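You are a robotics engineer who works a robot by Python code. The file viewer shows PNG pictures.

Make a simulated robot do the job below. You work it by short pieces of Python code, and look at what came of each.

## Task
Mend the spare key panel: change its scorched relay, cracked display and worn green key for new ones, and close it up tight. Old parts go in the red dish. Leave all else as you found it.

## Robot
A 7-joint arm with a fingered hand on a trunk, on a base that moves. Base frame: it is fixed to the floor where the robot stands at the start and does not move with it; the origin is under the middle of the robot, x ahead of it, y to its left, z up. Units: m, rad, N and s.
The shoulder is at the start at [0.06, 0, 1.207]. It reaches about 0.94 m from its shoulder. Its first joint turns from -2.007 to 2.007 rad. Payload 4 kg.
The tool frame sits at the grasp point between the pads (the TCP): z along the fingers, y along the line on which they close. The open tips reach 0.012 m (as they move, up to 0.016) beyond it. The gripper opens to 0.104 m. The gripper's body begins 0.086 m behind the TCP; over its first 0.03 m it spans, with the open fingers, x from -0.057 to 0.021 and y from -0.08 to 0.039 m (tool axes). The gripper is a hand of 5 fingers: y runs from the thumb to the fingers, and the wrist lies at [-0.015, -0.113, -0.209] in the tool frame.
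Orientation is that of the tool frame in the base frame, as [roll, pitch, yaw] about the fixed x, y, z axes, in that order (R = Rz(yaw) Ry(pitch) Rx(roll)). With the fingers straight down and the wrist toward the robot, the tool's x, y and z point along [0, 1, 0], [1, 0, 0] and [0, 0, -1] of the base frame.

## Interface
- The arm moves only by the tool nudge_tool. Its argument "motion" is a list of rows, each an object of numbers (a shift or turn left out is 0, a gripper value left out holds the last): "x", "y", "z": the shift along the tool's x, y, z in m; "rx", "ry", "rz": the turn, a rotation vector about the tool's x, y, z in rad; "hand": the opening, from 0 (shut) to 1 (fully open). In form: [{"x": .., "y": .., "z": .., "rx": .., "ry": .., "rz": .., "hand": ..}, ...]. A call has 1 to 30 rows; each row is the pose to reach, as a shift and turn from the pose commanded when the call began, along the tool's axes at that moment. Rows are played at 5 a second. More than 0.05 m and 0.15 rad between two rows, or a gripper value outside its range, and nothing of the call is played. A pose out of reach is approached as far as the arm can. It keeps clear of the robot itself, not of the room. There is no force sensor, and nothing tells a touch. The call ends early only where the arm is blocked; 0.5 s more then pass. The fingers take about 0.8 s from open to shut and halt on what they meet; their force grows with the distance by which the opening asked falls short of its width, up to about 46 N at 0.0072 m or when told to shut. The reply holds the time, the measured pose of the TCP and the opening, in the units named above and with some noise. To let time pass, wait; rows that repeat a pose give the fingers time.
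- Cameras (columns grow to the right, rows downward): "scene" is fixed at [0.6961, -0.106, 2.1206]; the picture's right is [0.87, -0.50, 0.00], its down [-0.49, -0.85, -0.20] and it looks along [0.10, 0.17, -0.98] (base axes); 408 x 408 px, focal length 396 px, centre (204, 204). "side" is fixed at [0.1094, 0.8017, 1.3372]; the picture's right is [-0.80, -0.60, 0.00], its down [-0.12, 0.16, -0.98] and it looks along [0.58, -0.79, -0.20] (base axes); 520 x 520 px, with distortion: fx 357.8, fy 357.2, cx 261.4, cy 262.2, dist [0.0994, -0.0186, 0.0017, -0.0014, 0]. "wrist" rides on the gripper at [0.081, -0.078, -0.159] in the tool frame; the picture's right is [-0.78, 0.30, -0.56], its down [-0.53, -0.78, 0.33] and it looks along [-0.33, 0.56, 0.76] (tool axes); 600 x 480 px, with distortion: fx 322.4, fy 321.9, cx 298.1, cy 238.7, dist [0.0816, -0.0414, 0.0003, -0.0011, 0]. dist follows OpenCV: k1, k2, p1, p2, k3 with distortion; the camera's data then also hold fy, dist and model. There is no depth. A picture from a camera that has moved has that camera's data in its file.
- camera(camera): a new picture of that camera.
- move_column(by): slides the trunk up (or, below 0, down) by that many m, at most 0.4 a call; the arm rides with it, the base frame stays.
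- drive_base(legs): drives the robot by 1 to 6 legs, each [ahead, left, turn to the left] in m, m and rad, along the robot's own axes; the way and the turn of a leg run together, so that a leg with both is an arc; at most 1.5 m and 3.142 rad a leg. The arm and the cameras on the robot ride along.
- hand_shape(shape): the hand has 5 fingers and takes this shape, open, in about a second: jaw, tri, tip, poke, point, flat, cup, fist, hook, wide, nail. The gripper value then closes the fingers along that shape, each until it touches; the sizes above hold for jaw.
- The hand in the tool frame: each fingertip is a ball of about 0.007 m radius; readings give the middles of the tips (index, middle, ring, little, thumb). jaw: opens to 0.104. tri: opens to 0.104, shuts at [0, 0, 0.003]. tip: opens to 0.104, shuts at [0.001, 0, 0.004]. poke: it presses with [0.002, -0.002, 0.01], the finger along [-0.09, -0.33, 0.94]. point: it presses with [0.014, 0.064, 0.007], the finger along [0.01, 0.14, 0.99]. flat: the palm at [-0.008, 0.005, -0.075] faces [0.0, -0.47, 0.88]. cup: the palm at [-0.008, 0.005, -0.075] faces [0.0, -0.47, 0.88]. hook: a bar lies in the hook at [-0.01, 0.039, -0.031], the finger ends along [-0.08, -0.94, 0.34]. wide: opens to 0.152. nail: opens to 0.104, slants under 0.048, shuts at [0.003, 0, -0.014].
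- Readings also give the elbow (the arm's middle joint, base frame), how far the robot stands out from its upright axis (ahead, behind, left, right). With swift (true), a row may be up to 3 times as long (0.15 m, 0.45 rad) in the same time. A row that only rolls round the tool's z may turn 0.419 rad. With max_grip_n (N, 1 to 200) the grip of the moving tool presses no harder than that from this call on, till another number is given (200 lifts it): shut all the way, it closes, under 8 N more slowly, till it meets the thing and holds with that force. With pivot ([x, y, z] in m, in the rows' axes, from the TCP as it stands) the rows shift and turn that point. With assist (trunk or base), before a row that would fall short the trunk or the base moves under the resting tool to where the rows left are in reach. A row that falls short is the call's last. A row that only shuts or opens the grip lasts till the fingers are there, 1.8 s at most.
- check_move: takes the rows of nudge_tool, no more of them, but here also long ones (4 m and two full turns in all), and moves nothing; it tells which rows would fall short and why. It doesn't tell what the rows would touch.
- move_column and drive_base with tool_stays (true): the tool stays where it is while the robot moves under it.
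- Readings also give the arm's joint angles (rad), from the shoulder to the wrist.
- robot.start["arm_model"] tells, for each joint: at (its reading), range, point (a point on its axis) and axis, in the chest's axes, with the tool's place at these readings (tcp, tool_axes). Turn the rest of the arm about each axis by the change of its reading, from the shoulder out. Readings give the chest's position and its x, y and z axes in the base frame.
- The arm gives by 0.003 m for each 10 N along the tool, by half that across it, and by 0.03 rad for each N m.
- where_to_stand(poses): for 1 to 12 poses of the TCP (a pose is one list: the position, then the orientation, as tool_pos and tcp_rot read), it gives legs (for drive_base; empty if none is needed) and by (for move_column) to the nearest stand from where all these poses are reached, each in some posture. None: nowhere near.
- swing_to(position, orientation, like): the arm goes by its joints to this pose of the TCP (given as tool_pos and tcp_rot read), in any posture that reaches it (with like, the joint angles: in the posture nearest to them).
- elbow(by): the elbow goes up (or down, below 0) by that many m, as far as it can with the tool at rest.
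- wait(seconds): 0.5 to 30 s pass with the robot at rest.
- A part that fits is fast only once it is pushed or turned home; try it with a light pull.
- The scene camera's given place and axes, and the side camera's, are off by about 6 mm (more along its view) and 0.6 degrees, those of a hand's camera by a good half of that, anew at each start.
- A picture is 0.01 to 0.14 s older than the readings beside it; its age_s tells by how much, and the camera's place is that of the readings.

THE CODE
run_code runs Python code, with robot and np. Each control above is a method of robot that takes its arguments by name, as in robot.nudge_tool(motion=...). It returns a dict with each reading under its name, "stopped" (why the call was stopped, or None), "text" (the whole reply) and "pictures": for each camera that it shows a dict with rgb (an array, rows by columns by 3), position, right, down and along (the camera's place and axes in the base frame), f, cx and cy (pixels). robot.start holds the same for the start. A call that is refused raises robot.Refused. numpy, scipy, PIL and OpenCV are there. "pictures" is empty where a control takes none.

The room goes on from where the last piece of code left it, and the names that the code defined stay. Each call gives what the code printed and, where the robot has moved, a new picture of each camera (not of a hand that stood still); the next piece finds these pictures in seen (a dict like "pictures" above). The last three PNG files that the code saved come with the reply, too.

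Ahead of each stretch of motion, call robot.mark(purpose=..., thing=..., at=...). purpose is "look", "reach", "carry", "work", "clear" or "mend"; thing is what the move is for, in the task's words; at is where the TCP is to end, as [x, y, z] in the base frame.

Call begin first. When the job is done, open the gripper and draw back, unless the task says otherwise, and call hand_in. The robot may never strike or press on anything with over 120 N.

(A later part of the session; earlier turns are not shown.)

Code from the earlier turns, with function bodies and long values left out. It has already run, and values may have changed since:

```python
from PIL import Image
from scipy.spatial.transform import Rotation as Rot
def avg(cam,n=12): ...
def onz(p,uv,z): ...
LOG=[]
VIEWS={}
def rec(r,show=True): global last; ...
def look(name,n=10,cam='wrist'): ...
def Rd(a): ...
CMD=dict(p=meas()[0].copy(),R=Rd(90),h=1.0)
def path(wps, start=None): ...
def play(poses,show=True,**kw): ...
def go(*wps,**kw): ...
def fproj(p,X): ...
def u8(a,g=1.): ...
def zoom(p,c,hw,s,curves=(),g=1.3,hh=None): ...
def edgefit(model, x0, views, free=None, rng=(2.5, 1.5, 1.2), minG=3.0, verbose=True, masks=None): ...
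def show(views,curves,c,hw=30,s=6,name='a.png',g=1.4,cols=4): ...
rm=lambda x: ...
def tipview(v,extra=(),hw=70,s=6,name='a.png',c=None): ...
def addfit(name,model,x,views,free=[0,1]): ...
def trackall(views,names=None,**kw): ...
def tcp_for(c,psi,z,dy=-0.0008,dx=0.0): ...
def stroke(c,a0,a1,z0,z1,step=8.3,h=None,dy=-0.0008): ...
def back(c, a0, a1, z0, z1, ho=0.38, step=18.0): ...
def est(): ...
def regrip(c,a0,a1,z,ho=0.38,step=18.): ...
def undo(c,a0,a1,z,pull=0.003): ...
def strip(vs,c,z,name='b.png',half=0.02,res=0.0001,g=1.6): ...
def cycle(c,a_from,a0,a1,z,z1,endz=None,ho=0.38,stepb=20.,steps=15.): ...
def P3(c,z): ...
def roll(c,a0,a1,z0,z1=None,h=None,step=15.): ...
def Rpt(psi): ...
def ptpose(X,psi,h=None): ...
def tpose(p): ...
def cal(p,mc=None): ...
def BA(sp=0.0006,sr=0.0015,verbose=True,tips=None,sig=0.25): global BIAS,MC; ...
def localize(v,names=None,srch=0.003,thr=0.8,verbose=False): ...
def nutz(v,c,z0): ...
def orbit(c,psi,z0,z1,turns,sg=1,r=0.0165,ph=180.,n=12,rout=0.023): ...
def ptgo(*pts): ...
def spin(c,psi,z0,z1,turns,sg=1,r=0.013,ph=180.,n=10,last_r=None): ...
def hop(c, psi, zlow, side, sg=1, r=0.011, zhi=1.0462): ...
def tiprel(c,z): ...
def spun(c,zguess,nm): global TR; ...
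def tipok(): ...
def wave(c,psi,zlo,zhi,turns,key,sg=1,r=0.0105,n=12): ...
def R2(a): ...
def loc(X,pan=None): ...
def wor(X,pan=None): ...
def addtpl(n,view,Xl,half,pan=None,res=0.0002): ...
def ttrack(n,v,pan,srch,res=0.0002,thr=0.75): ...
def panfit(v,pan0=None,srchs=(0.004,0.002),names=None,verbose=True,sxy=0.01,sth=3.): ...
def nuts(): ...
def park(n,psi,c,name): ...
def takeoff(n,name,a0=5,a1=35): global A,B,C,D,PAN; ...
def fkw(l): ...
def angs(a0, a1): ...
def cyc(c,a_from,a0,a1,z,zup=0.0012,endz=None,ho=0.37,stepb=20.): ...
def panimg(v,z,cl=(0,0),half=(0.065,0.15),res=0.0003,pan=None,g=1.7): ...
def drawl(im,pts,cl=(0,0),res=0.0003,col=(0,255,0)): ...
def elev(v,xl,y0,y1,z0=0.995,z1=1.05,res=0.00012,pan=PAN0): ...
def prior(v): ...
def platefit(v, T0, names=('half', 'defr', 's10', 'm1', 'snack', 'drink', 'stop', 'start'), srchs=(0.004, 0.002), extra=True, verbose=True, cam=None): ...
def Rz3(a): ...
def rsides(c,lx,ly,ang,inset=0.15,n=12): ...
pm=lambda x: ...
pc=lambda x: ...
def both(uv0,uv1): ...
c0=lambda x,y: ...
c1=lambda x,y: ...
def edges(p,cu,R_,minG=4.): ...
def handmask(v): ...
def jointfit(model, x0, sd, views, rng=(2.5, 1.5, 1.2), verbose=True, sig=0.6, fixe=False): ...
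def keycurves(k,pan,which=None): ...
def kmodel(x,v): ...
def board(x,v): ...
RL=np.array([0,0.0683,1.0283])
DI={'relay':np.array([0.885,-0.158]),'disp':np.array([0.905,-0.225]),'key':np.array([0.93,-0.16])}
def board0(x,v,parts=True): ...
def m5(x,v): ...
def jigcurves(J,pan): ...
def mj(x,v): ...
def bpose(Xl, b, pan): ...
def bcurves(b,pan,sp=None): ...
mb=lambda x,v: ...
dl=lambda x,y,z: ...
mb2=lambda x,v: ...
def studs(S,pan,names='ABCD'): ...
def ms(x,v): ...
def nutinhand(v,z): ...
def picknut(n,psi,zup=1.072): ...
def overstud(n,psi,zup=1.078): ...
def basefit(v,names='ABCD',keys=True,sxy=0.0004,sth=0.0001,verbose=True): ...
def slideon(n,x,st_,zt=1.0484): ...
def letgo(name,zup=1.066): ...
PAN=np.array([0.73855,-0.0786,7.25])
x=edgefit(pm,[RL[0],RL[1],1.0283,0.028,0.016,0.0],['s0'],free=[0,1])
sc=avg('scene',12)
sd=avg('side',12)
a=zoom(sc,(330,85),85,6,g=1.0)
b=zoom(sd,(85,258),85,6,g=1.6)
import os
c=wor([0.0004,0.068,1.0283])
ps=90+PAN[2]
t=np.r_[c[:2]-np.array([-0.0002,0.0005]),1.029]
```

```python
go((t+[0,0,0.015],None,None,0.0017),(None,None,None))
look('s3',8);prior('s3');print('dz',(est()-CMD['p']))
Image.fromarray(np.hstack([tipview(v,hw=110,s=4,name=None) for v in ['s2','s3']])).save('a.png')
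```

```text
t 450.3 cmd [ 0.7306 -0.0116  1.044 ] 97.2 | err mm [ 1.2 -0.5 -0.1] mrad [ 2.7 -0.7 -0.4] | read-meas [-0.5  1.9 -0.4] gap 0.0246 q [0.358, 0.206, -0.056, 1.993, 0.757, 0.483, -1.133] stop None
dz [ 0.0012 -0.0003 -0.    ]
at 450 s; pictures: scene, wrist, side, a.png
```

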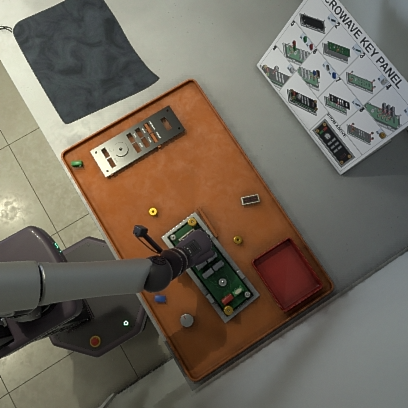

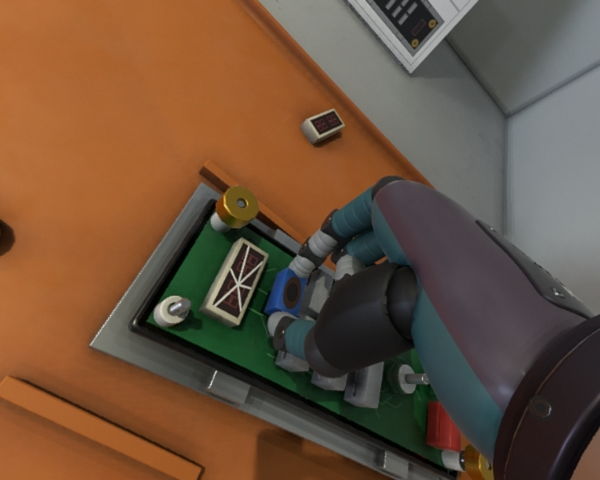

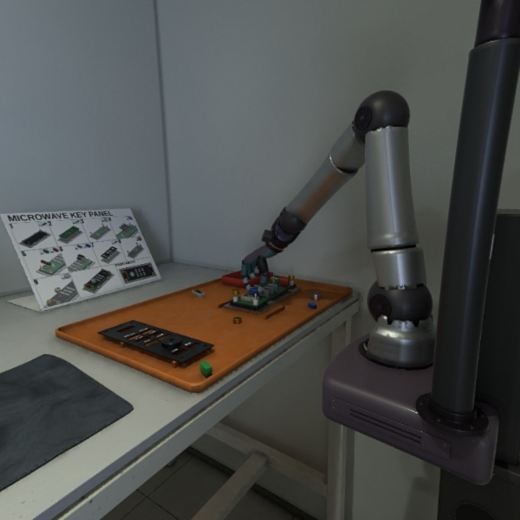

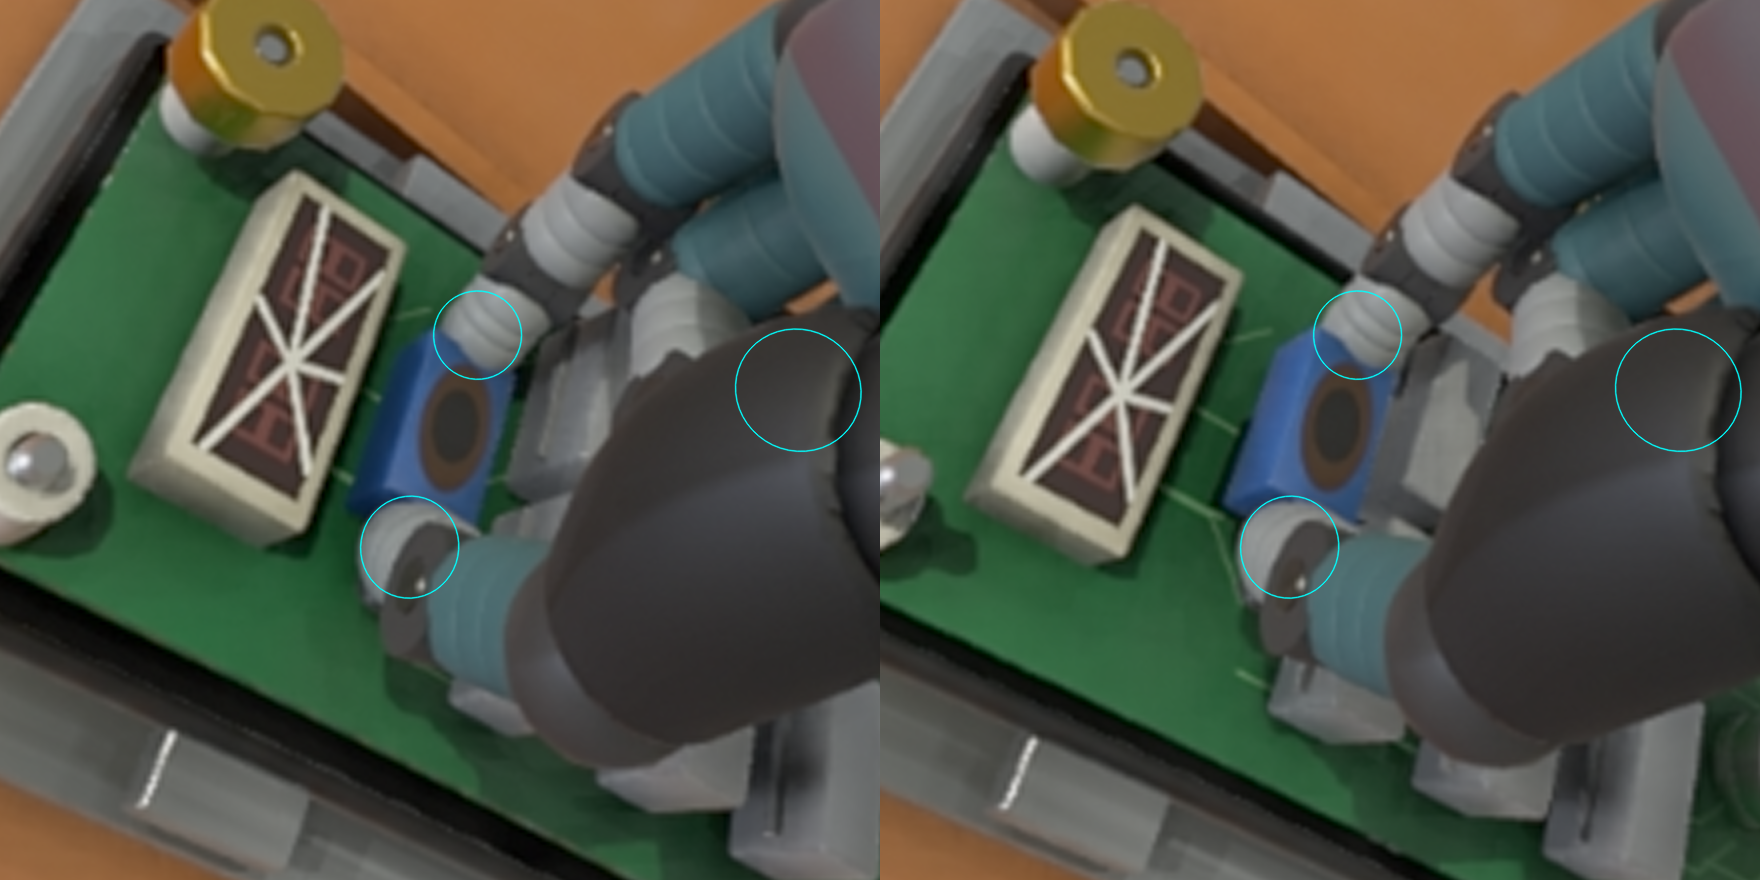

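```python
d=DI['relay'];robot.mark(purpose='carry',thing='scorched relay',at=[d[0],d[1],1.013])
go((t+[0,0,0.03],None,None,0.008),(t+[0.012,-0.008,0.05],None,None,0.02))
look('s4',10);prior('s4');print(basefit('s4'))
show(['s4'],rsides(wor(RL)-[0,0,0.011],0.028,0.016,np.radians(PAN[2])),[wor(RL)-[0,0,0.011]],hw=60,s=8,name='a.png',g=1.6)
```

```text
t 451.7 cmd [ 0.7426 -0.0196  1.079 ] 97.2 | err mm [-0.8  0.8  0.6] mrad [ 2.  -1.6 -1. ] | read-meas [ 0.4  1.5 -1.1] gap 0.025 q [0.332, 0.185, -0.091, 1.901, 0.644, 0.579, -1.002] stop None
joint [738.47 -78.36   7.32] n [191] med 0.19
[ 0.7385 -0.0784  7.3216]
at 452 s; pictures: scene, wrist, side, a.png
```

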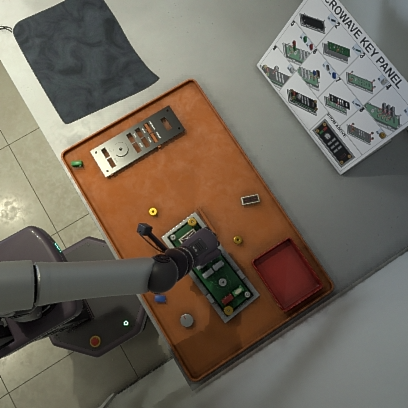

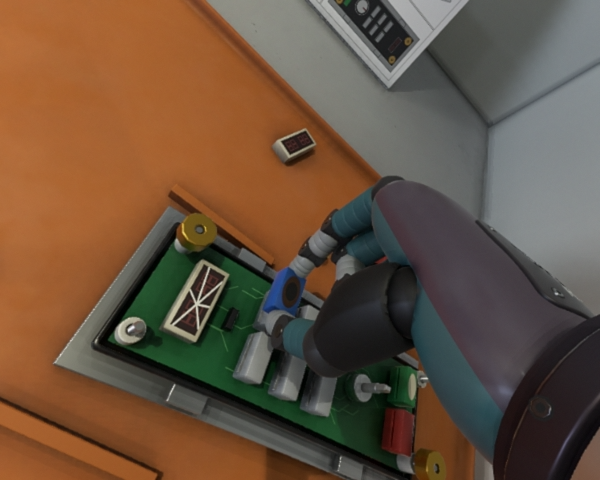

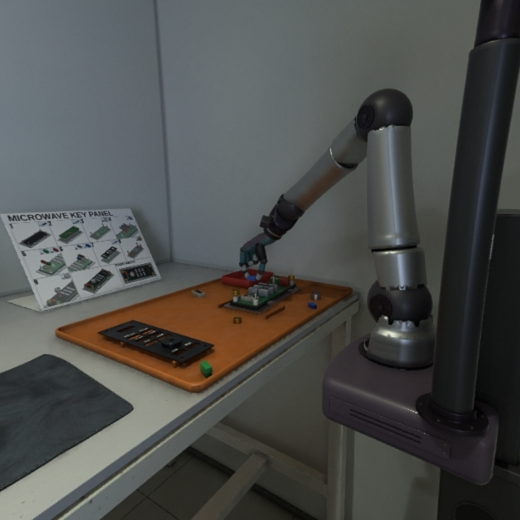

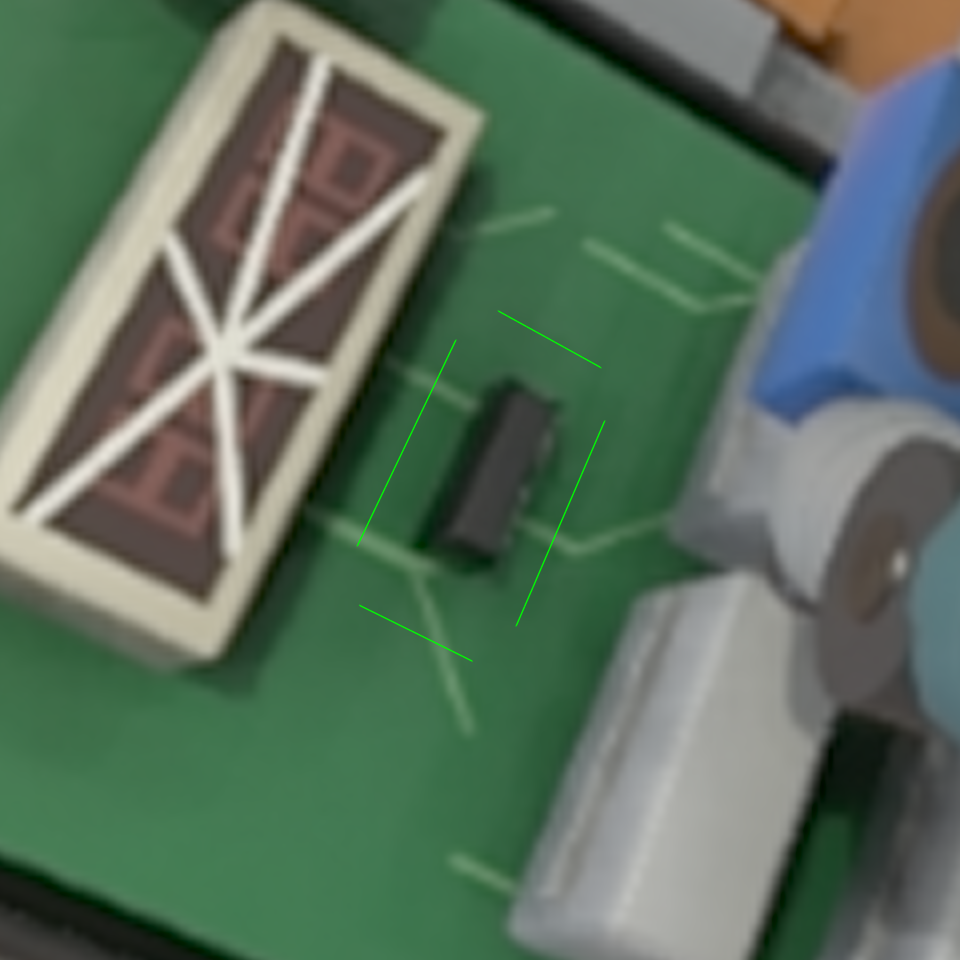

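```python
go((P3(d-np.array([0.012,-0.012]),1.066),65,None,0.035),(P3(d,1.04),65,None,0.02),(P3(d,1.02),65,None,0.012),(P3(d,1.0135),65,None,0.004))
look('s5',6)
robot.mark(purpose='clear',thing='scorched relay',at=[d[0],d[1],1.05])
play([(CMD['p'],CMD['R'],0.38)]+path([(P3(d,1.03),None,0.40,0.01),(P3(d,1.055),None,0.40,0.025)],start=(CMD['p'],CMD['R'],0.38)))
look('s6',8);prior('s6')
Image.fromarray(np.hstack([tipview(v,hw=110,s=4,name=None) for v in ['s5','s6']])).save('a.png')
```

```text
t 454.5 cmd [ 0.885  -0.158   1.0135] 65.0 | err mm [ 0.7 -0.5  0.1] mrad [-0.  -2.8  2. ] | read-meas [-0.   1.2  0.9] gap 0.0243 q [0.218, 0.709, -0.34, 1.374, 0.461, 0.468, -0.321] stop None
t 456.6 cmd [ 0.885 -0.158  1.055] 65.0 | err mm [ 1.8  0.3 -0.3] mrad [-1.1 -3.5  4.2] | read-meas [-1.9  1.  -0.8] gap 0.0423 q [0.197, 0.661, -0.377, 1.33, 0.428, 0.56, -0.279] stop None
at 457 s; pictures: scene, wrist, side, a.png
```

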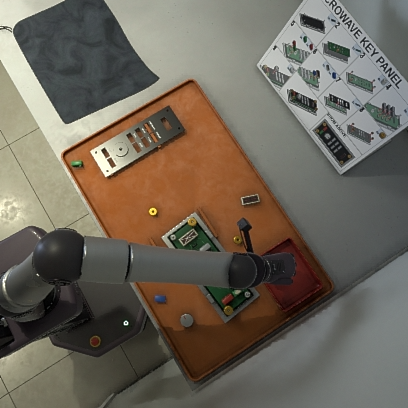

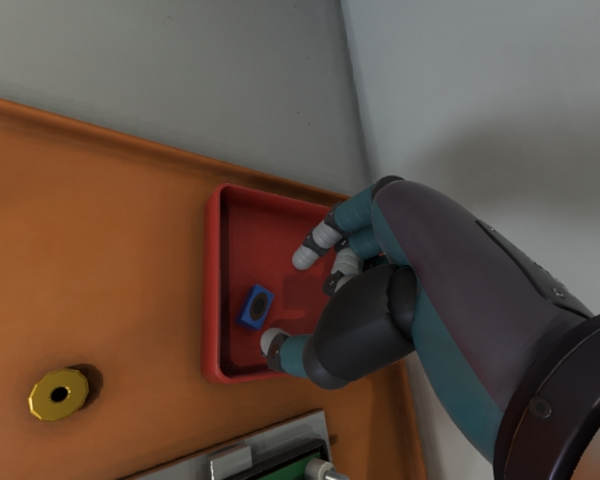

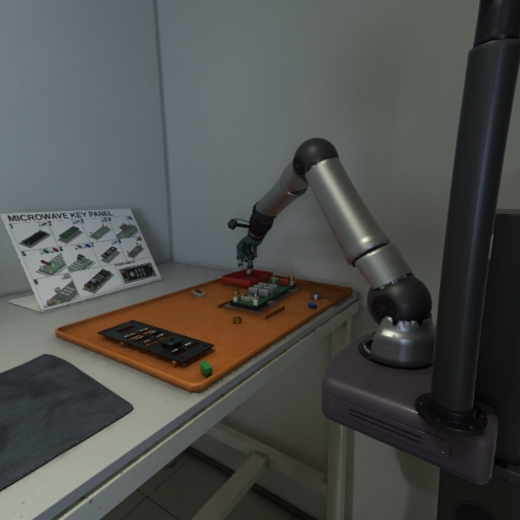

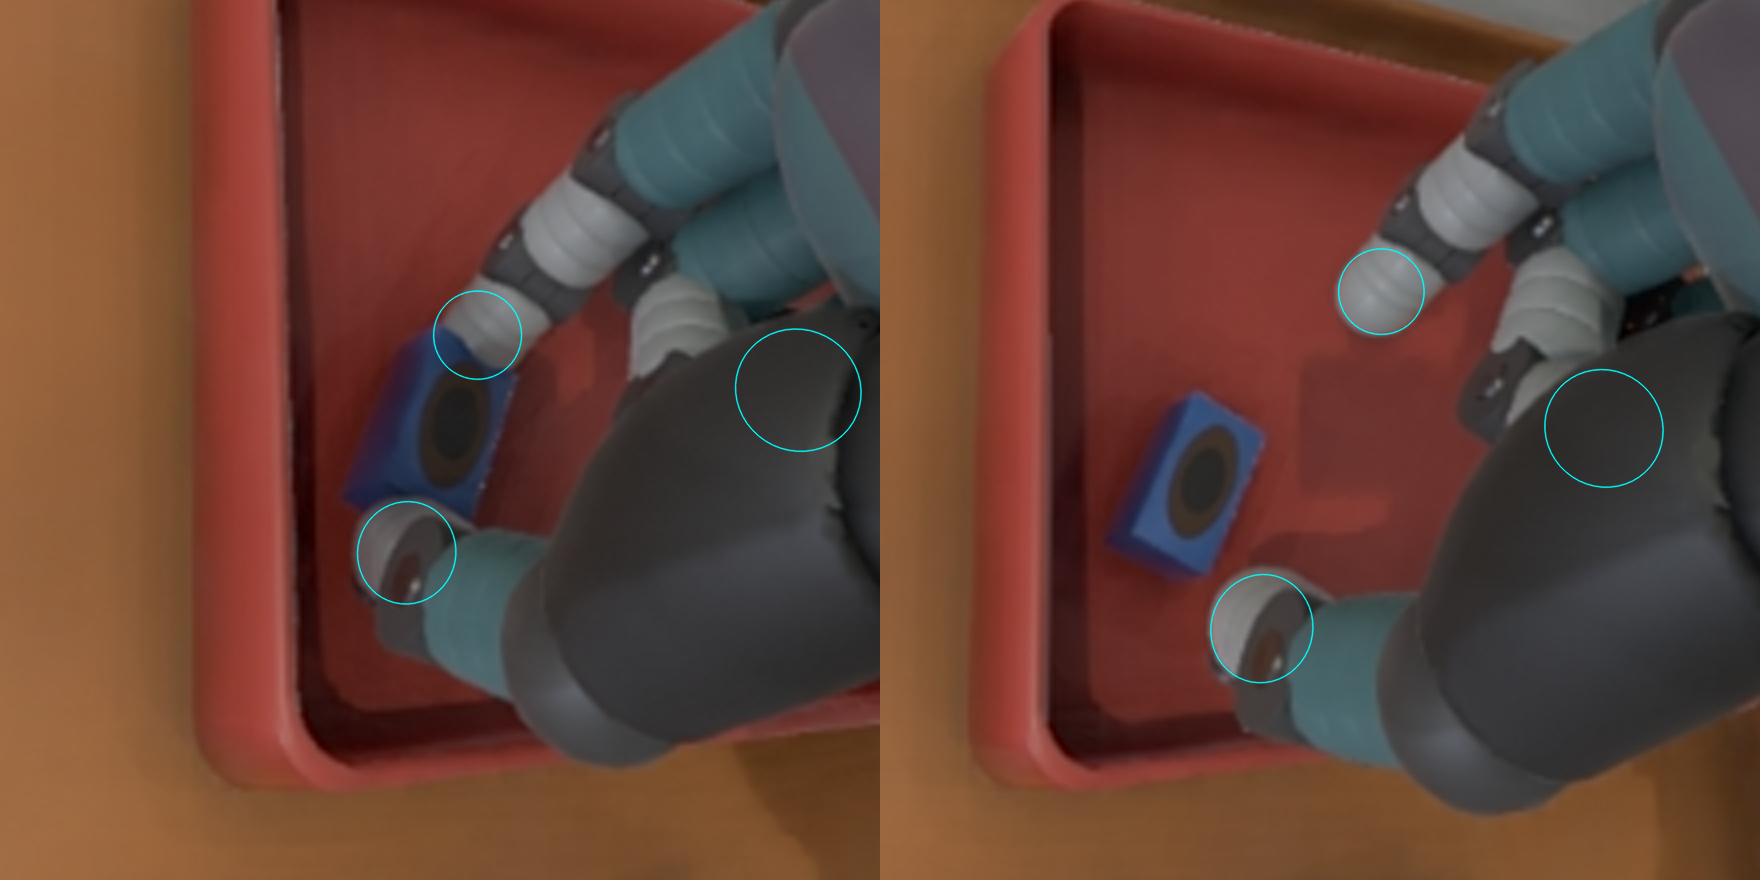

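```python
s=np.array([0.5784,-0.0855]);robot.mark(purpose='reach',thing='new relay',at=[s[0],s[1],1.0085])
go((P3(d+np.array([-0.03,0.007]),1.078),None,0.40,0.03),(P3([0.72,-0.12],1.082),61,0.40,0.045))
look('s7',8);prior('s7')
go((P3(s+np.array([0.025,-0.006]),1.066),57,0.40,0.045),(P3(s,1.038),57,0.39,0.02))
look('s8',10);prior('s8')
x=edgefit(rm,[*s,1.0075,0.028,0.016,np.radians(-33)],['s8'],free=[0,1,5],rng=(5,2.5,1.2));print(np.degrees(x[5]),tpose(VIEWS['s8'])[0]-CMD['p'])
show(['s8'],rm(x),[x[:3]],hw=50,s=8,name='a.png')
```

```text
t 458.9 cmd [ 0.72  -0.12   1.082] 61.0 | err mm [ 1.1 -0.4 -0.6] mrad [0.6 0.2 4.3] | read-meas [-1.4  1.3 -0.9] gap 0.0423 q [0.063, 0.194, -0.497, 1.906, 0.251, 0.429, -0.213] stop None
t 461.2 cmd [ 0.5784 -0.0855  1.038 ] 57.0 | err mm [ 1.  -1.7 -0.6] mrad [-2.3 -2.8  1.5] | read-meas [-0.7  1.9 -0.1] gap 0.0409 q [0.044, -0.164, -0.557, 2.374, -0.223, 0.267, 0.148] stop None
fit [ 0.5775 -0.0865  1.0075  0.028   0.016  -0.4398] n 3 med 0.0
-25.198216440422826 [ 0.0009 -0.0015 -0.0004]
at 461 s; pictures: scene, wrist, side, a.png
```

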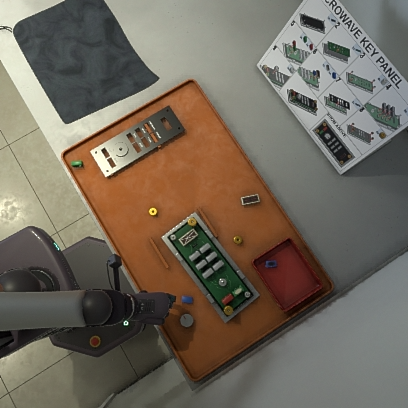

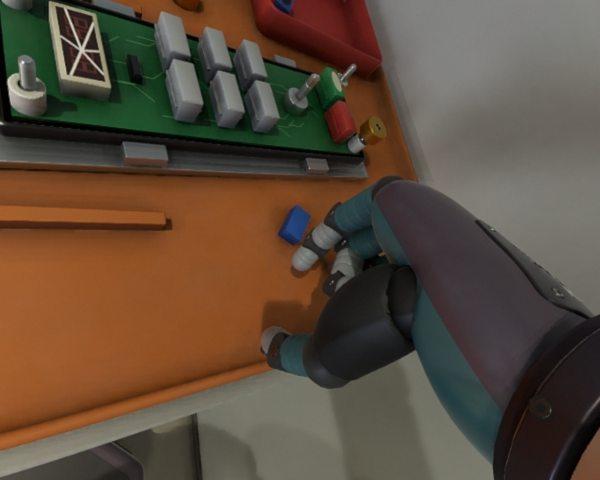

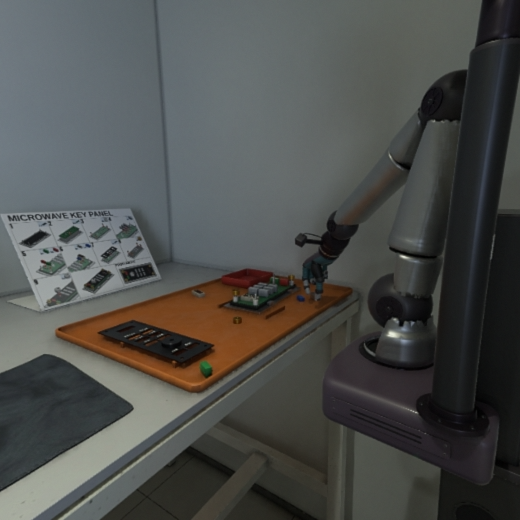

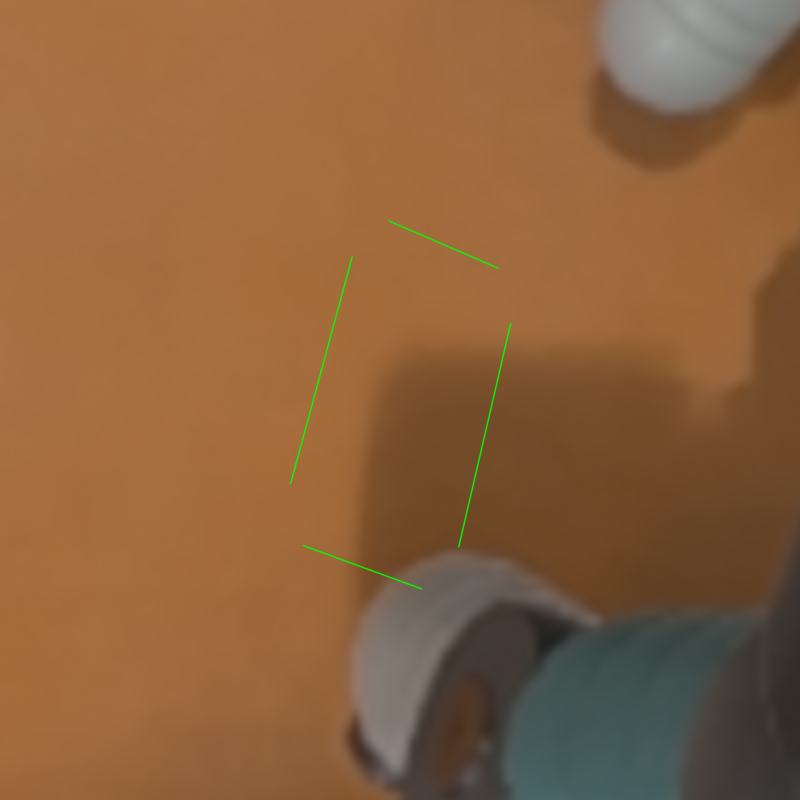

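```python
p=cal(VIEWS['s8']);X=onz(p,(297,222),1.0075);print(X, onz(seen['scene'],(160,299),1.005))
x=edgefit(rm,[*X[:2],1.0075,0.028,0.016,np.radians(-33)],['s8'],free=[0,1,5],rng=(5,2.5,1.2));print(np.degrees(x[5]))
def boxcur(x,h):
    top=rsides(x[:3],x[3],x[4],x[5]);bot=rsides(np.array(x[:3])-[0,0,h],x[3],x[4],x[5])
    return top+[(b,(255,255,0)) for b in bot]
show(['s8'],boxcur(x,0.011),[x[:3]],hw=35,s=12,name='a.png')
```

```text
[ 0.6403 -0.1242  1.0075] [ 0.5725 -0.079   1.005 ]
fit [ 0.6404 -0.1254  1.0075  0.028   0.016  -0.6192] n 46 med 0.08
-35.47719002978952
at 461 s; pictures: a.png
```

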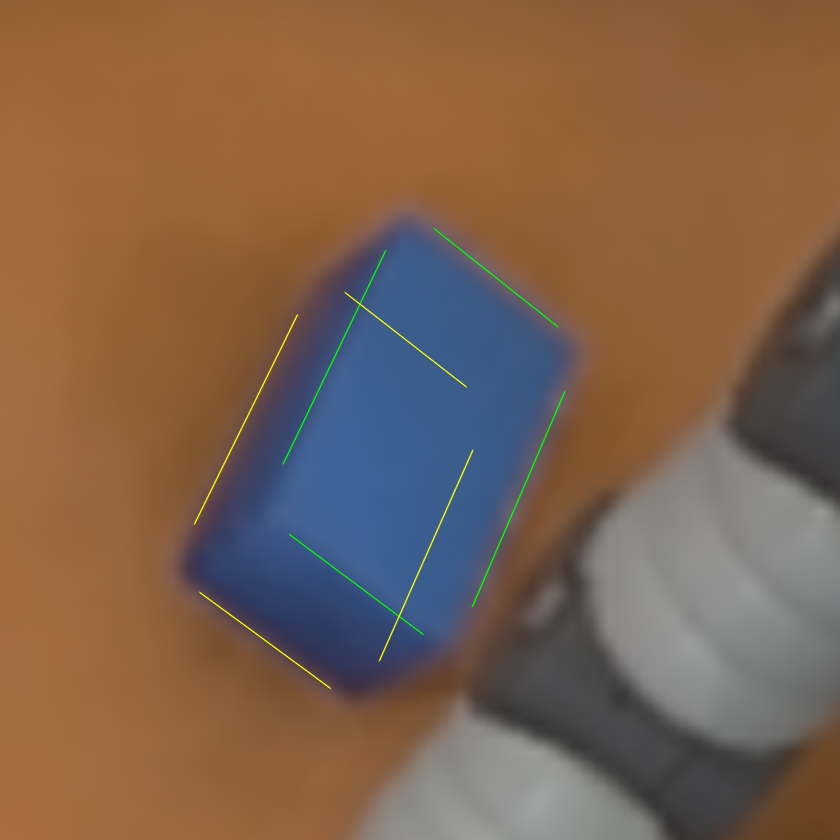

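```python
sc2=avg('scene',10);sd2=avg('side',10)
a1=zoom(sc,(205,280),75,5,g=1.2);a2=zoom(sc2,(205,280),75,5,g=1.2)
b1=zoom(sd,(290,295),75,5,g=1.8,hh=40);b2=zoom(sd2,(290,295),75,5,g=1.8,hh=40)
Image.fromarray(np.vstack([np.hstack([a1,a2]),np.hstack([b1,b2])])).save('a.png')
Image.fromarray(u8(VIEWS['s7']['f32'],1.2)).save('b.png')
print(onz(sc2,(187,299),1.005), fproj(cal(VIEWS['s7']),np.array([[0.5784,-0.0855,1.008],[0.6404,-0.1254,1.008]])))
print(LOG[-1]['text'] if 'text' in LOG[-1] else LOG[-1].keys())
print(basefit('s8'))
```

```text
[ 0.6366 -0.1159  1.005 ] [[192.8673 581.8001]
 [251.8642 433.5604]]
dict_keys(['stopped', 'clock', 'tool_pos', 'tcp_rot', 'finger_gap', 'shape', 'fingertips', 'joint angles', 'elbow', "joints allow a turn about the tool's z of", 'trunk travel left (down, up)', 'robot x, y, heading', 'stands out', 'chest position', 'chest axes', 'cmd', 'meas'])
joint [738.59 -78.77   7.28] n [260] med 0.19
[ 0.7386 -0.0788  7.2763]
at 461 s; pictures: a.png, b.png
```

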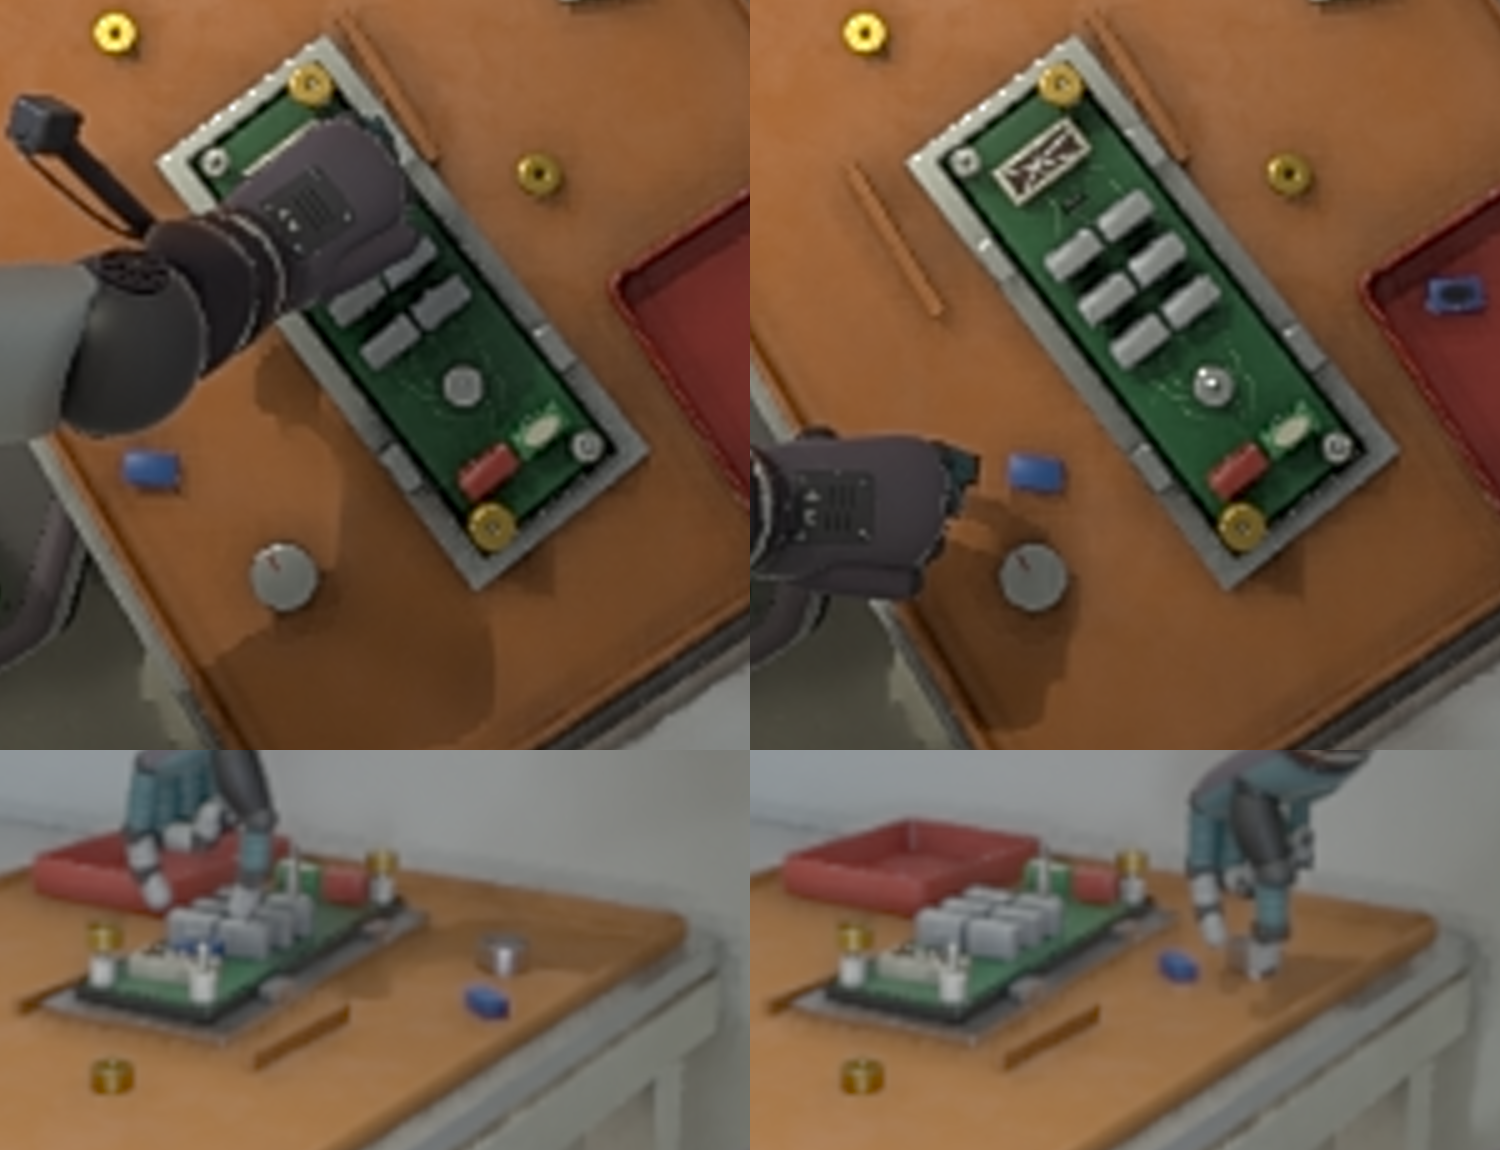

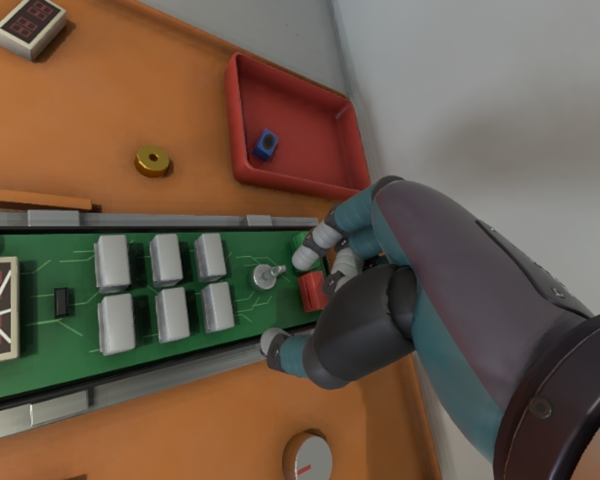

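```python
print(last['fingertips'])
s=x[:2].copy();psr=90+np.degrees(x[5]);robot.mark(purpose='reach',thing='new relay',at=[s[0],s[1],1.0085])
go((P3(s-np.array([0.012,-0.008]),1.036),psr,0.39,0.03),(P3(s,1.028),psr,0.38,0.016))
look('s9',10);prior('s9')
x=edgefit(rm,x,['s9'],free=[0,1,5],rng=(4,2.5,1.2));print(np.degrees(x[5]),tpose(VIEWS['s9'])[0]-CMD['p'])
x2=edgefit(rm,x,['s8','s9'],free=[0,1,2,3,4,5],rng=(2,1.2));print(np.degrees(x2[5]))
show(['s9'],boxcur(x,0.011),[x[:3]],hw=45,s=10,name='a.png')
```

```text
[[-0.0006, 0.028, 0.0039], [-0.009, -0.0045, -0.0483], [-0.0246, -0.0074, -0.0553], [-0.0357, -0.0084, -0.0611], [-0.0004, -0.0279, 0.0033]]
t 463.3 cmd [ 0.6404 -0.1254  1.028 ] 54.5 | err mm [0.4 1.7 0.2] mrad [-0.   0.5 -4.8] | read-meas [ 0.8  0.3 -0.7] gap 0.0418 q [0.038, 0.115, -0.597, 2.183, 0.253, 0.225, -0.215] stop None
fit [ 0.6405 -0.1247  1.0075  0.028   0.016  -0.6235] n 37 med 0.18
-35.721446253700094 [0.0011 0.0011 0.0001]
fit [ 0.6407 -0.1256  1.0064  0.0279  0.0163 -0.6261] n 85 med 0.11
-35.87295888896921
at 463 s; pictures: scene, wrist, side, a.png
```

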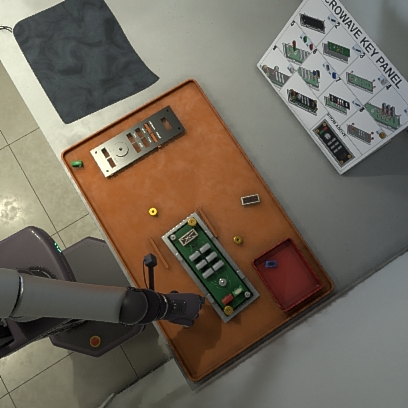

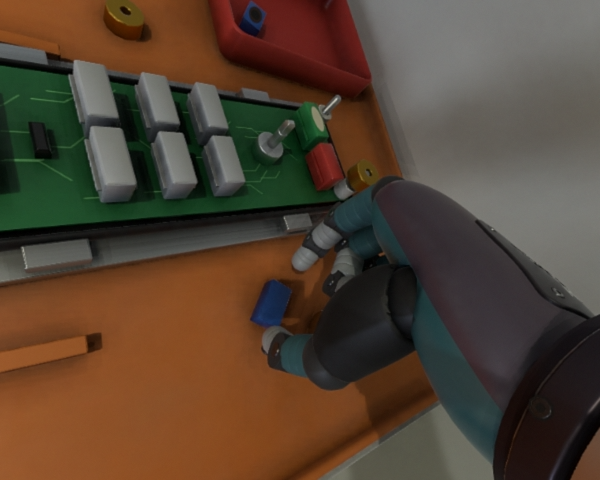

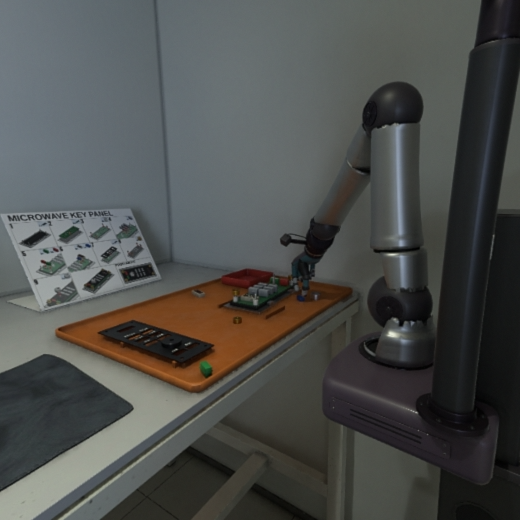

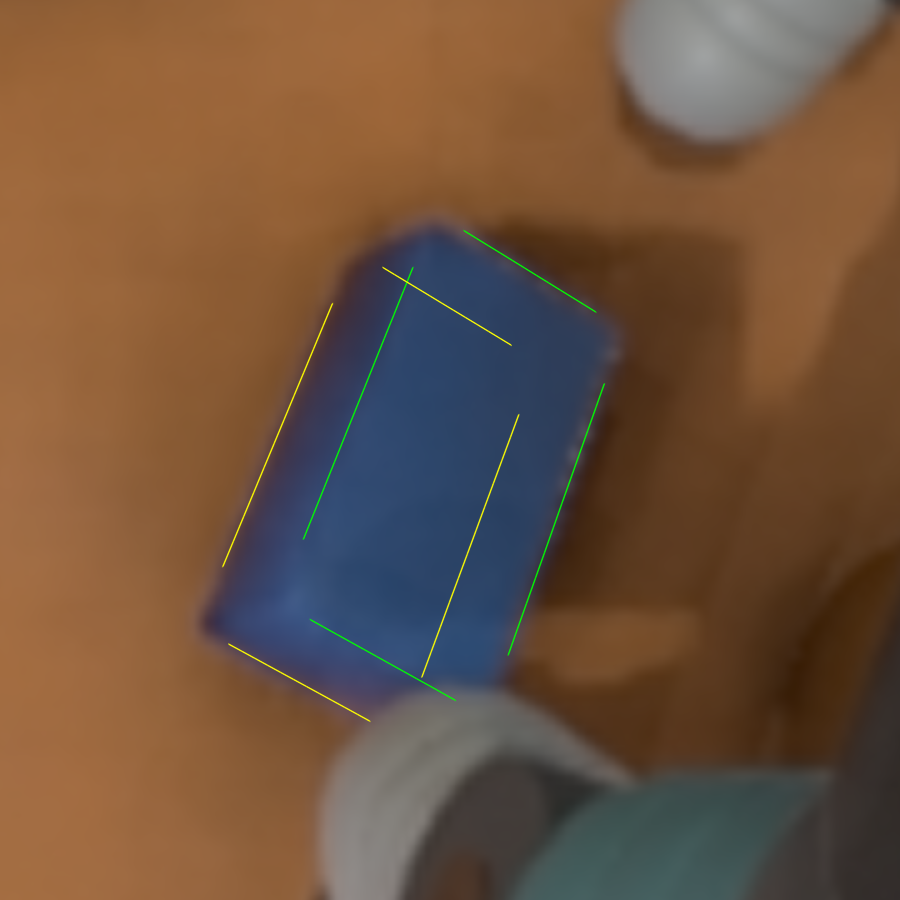

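```python
psr=54.2;t=np.array([0.6406-0.0006,-0.1252-0.0006,1.0082])
go((t+[0,0,0.008],psr,0.37,0.012),(t,psr,0.36,0.004),(None,None,0.0),max_grip_n=16)
look('s10',8);prior('s10')
assert last['finger_gap']>0.018
c=wor(RL);ps=90+PAN[2];robot.mark(purpose='carry',thing='new relay',at=[c[0],c[1],1.029])
go((t+[0,0,0.016],None,None,0.008),(t+[0.003,0.006,0.05],60,None,0.02),(P3([0.70,-0.045],1.074),85,None,0.03),(P3(c[:2]-np.array([0.004,0.004]),1.066),ps,None,0.02),(P3(c,1.05),ps,None,0.01),(None,None,None))
look('s11',12);prior('s11');print(basefit('s11'))
Image.fromarray(np.hstack([tipview(v,hw=70,s=6,name=None) for v in ['s3','s10','s11']])).save('a.png')
```

```text
t 465.5 cmd [ 0.64   -0.1258  1.0082] 54.2 | err mm [ 1.1 -0.  -0.1] mrad [-1.4  0.2  1.3] | read-meas [-1.2  1.1 -0.5] gap 0.0258 q [0.155, 0.159, -0.482, 2.204, 0.403, 0.164, -0.363] stop None
t 468.7 cmd [ 0.7299 -0.0108  1.05  ] 97.2 | err mm [0.3 0.9 0.7] mrad [ 1.  -1.3  3.4] | read-meas [-0.8  0.1 -0. ] gap 0.0248 q [0.037, 0.209, -0.412, 1.986, 0.852, 0.545, -1.199] stop None
joint [738.34 -78.37   7.23] n [133] med 0.29
[ 0.7383 -0.0784  7.2292]
at 469 s; pictures: scene, wrist, side
```

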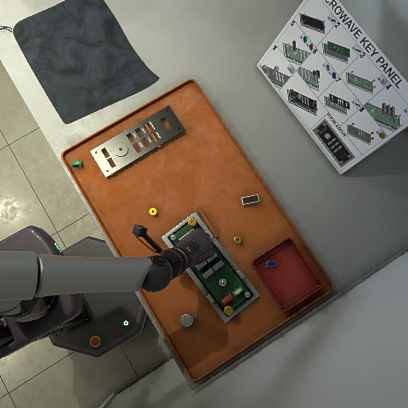

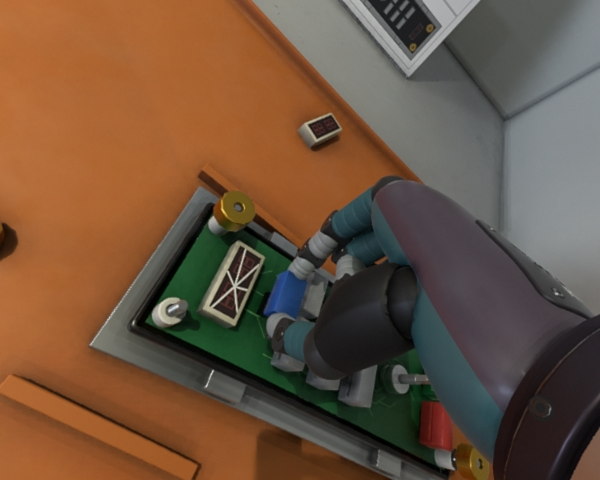

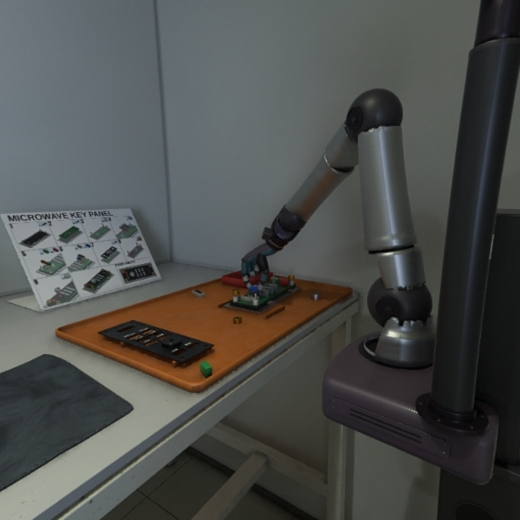

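```python
for v in ['s7','s9']:print(basefit(v))
pans=np.array([VIEWS[v]['pan'] for v in ['s0','s4','s7','s8','s9','s11']]);print(pans);PAN=pans.mean(0);print(PAN)
# header: outline = far top edges + near bottom edges
def sil(c,lx,ly,h,ang,cam,n=10,R=None,inset=0.18):
    # silhouette edges of a box whose top centre is c
    R=Rot.from_euler('z',ang).as_matrix() if R is None else R
    V=np.array([[sx*lx/2,sy*ly/2,sz] for sx in(-1,1) for sy in(-1,1) for sz in(-h,0)])
    q=R.T@(np.array(cam)-c);vis={(0,0):q[0]<-lx/2,(0,1):q[0]>lx/2,(1,0):q[1]<-ly/2,(1,1):q[1]>ly/2,(2,0):q[2]<-h,(2,1):q[2]>0}
    out=[];tt=np.linspace(inset,1-inset,n)[:,None]
    for ax in range(3):
        o=[a for a in range(3) if a!=ax]
        for i in(0,1):
            for j in(0,1):
                if vis[(o[0],i)]!=vis[(o[1],j)]:
                    b=[0,0,0];b[o[0]]=i;b[o[1]]=j;p0=V[b[0]*4+b[1]*2+b[2]];b[ax]=1;p1=V[b[0]*4+b[1]*2+b[2]]
                    out.append((p0+(p1-p0)*tt)@R.T+c)
    return out
hv=['s4','s7','s8','s9'];CAM={v:cal(VIEWS[v])['position'] for v in hv}
hm=lambda x,v:sil(wor([x[0],x[1],1.0175+x[4]]),x[2],x[3],x[4],np.radians(PAN[2]),CAM[v])
H=jointfit(hm,[0,0.068,0.016,0.006,0.004],[0.002,0.002,0.003,0.002,0.002],hv,fixe=True,rng=(2.5,1.5,1.2))
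Image.fromarray(np.hstack([show([v],hm(H,v),[wor([0,0.068,1.02])],hw=25,s=9,name=None,g=2) for v in hv])).save('a.png')
Image.fromarray(np.hstack([tipview(v,hw=50,s=6,name=None) for v in ['s3','s10','s11']])).save('b.png')
```

```text
joint [738.55 -78.72   7.25] n [172] med 0.19
[ 0.7386 -0.0787  7.2545]
joint [738.92 -78.42   7.23] n [241] med 0.18
[ 0.7389 -0.0784  7.2278]
[[ 0.7385 -0.0786  7.2324]
 [ 0.7385 -0.0784  7.3216]
 [ 0.7386 -0.0787  7.2545]
 [ 0.7386 -0.0788  7.2763]
 [ 0.7389 -0.0784  7.2278]
 [ 0.7383 -0.0784  7.2292]]
[ 0.7386 -0.0785  7.257 ]
joint [-0.23 68.48 15.9   5.78  4.43] n [58, 55, 46, 59] med 0.27
at 469 s; pictures: a.png, b.png
```

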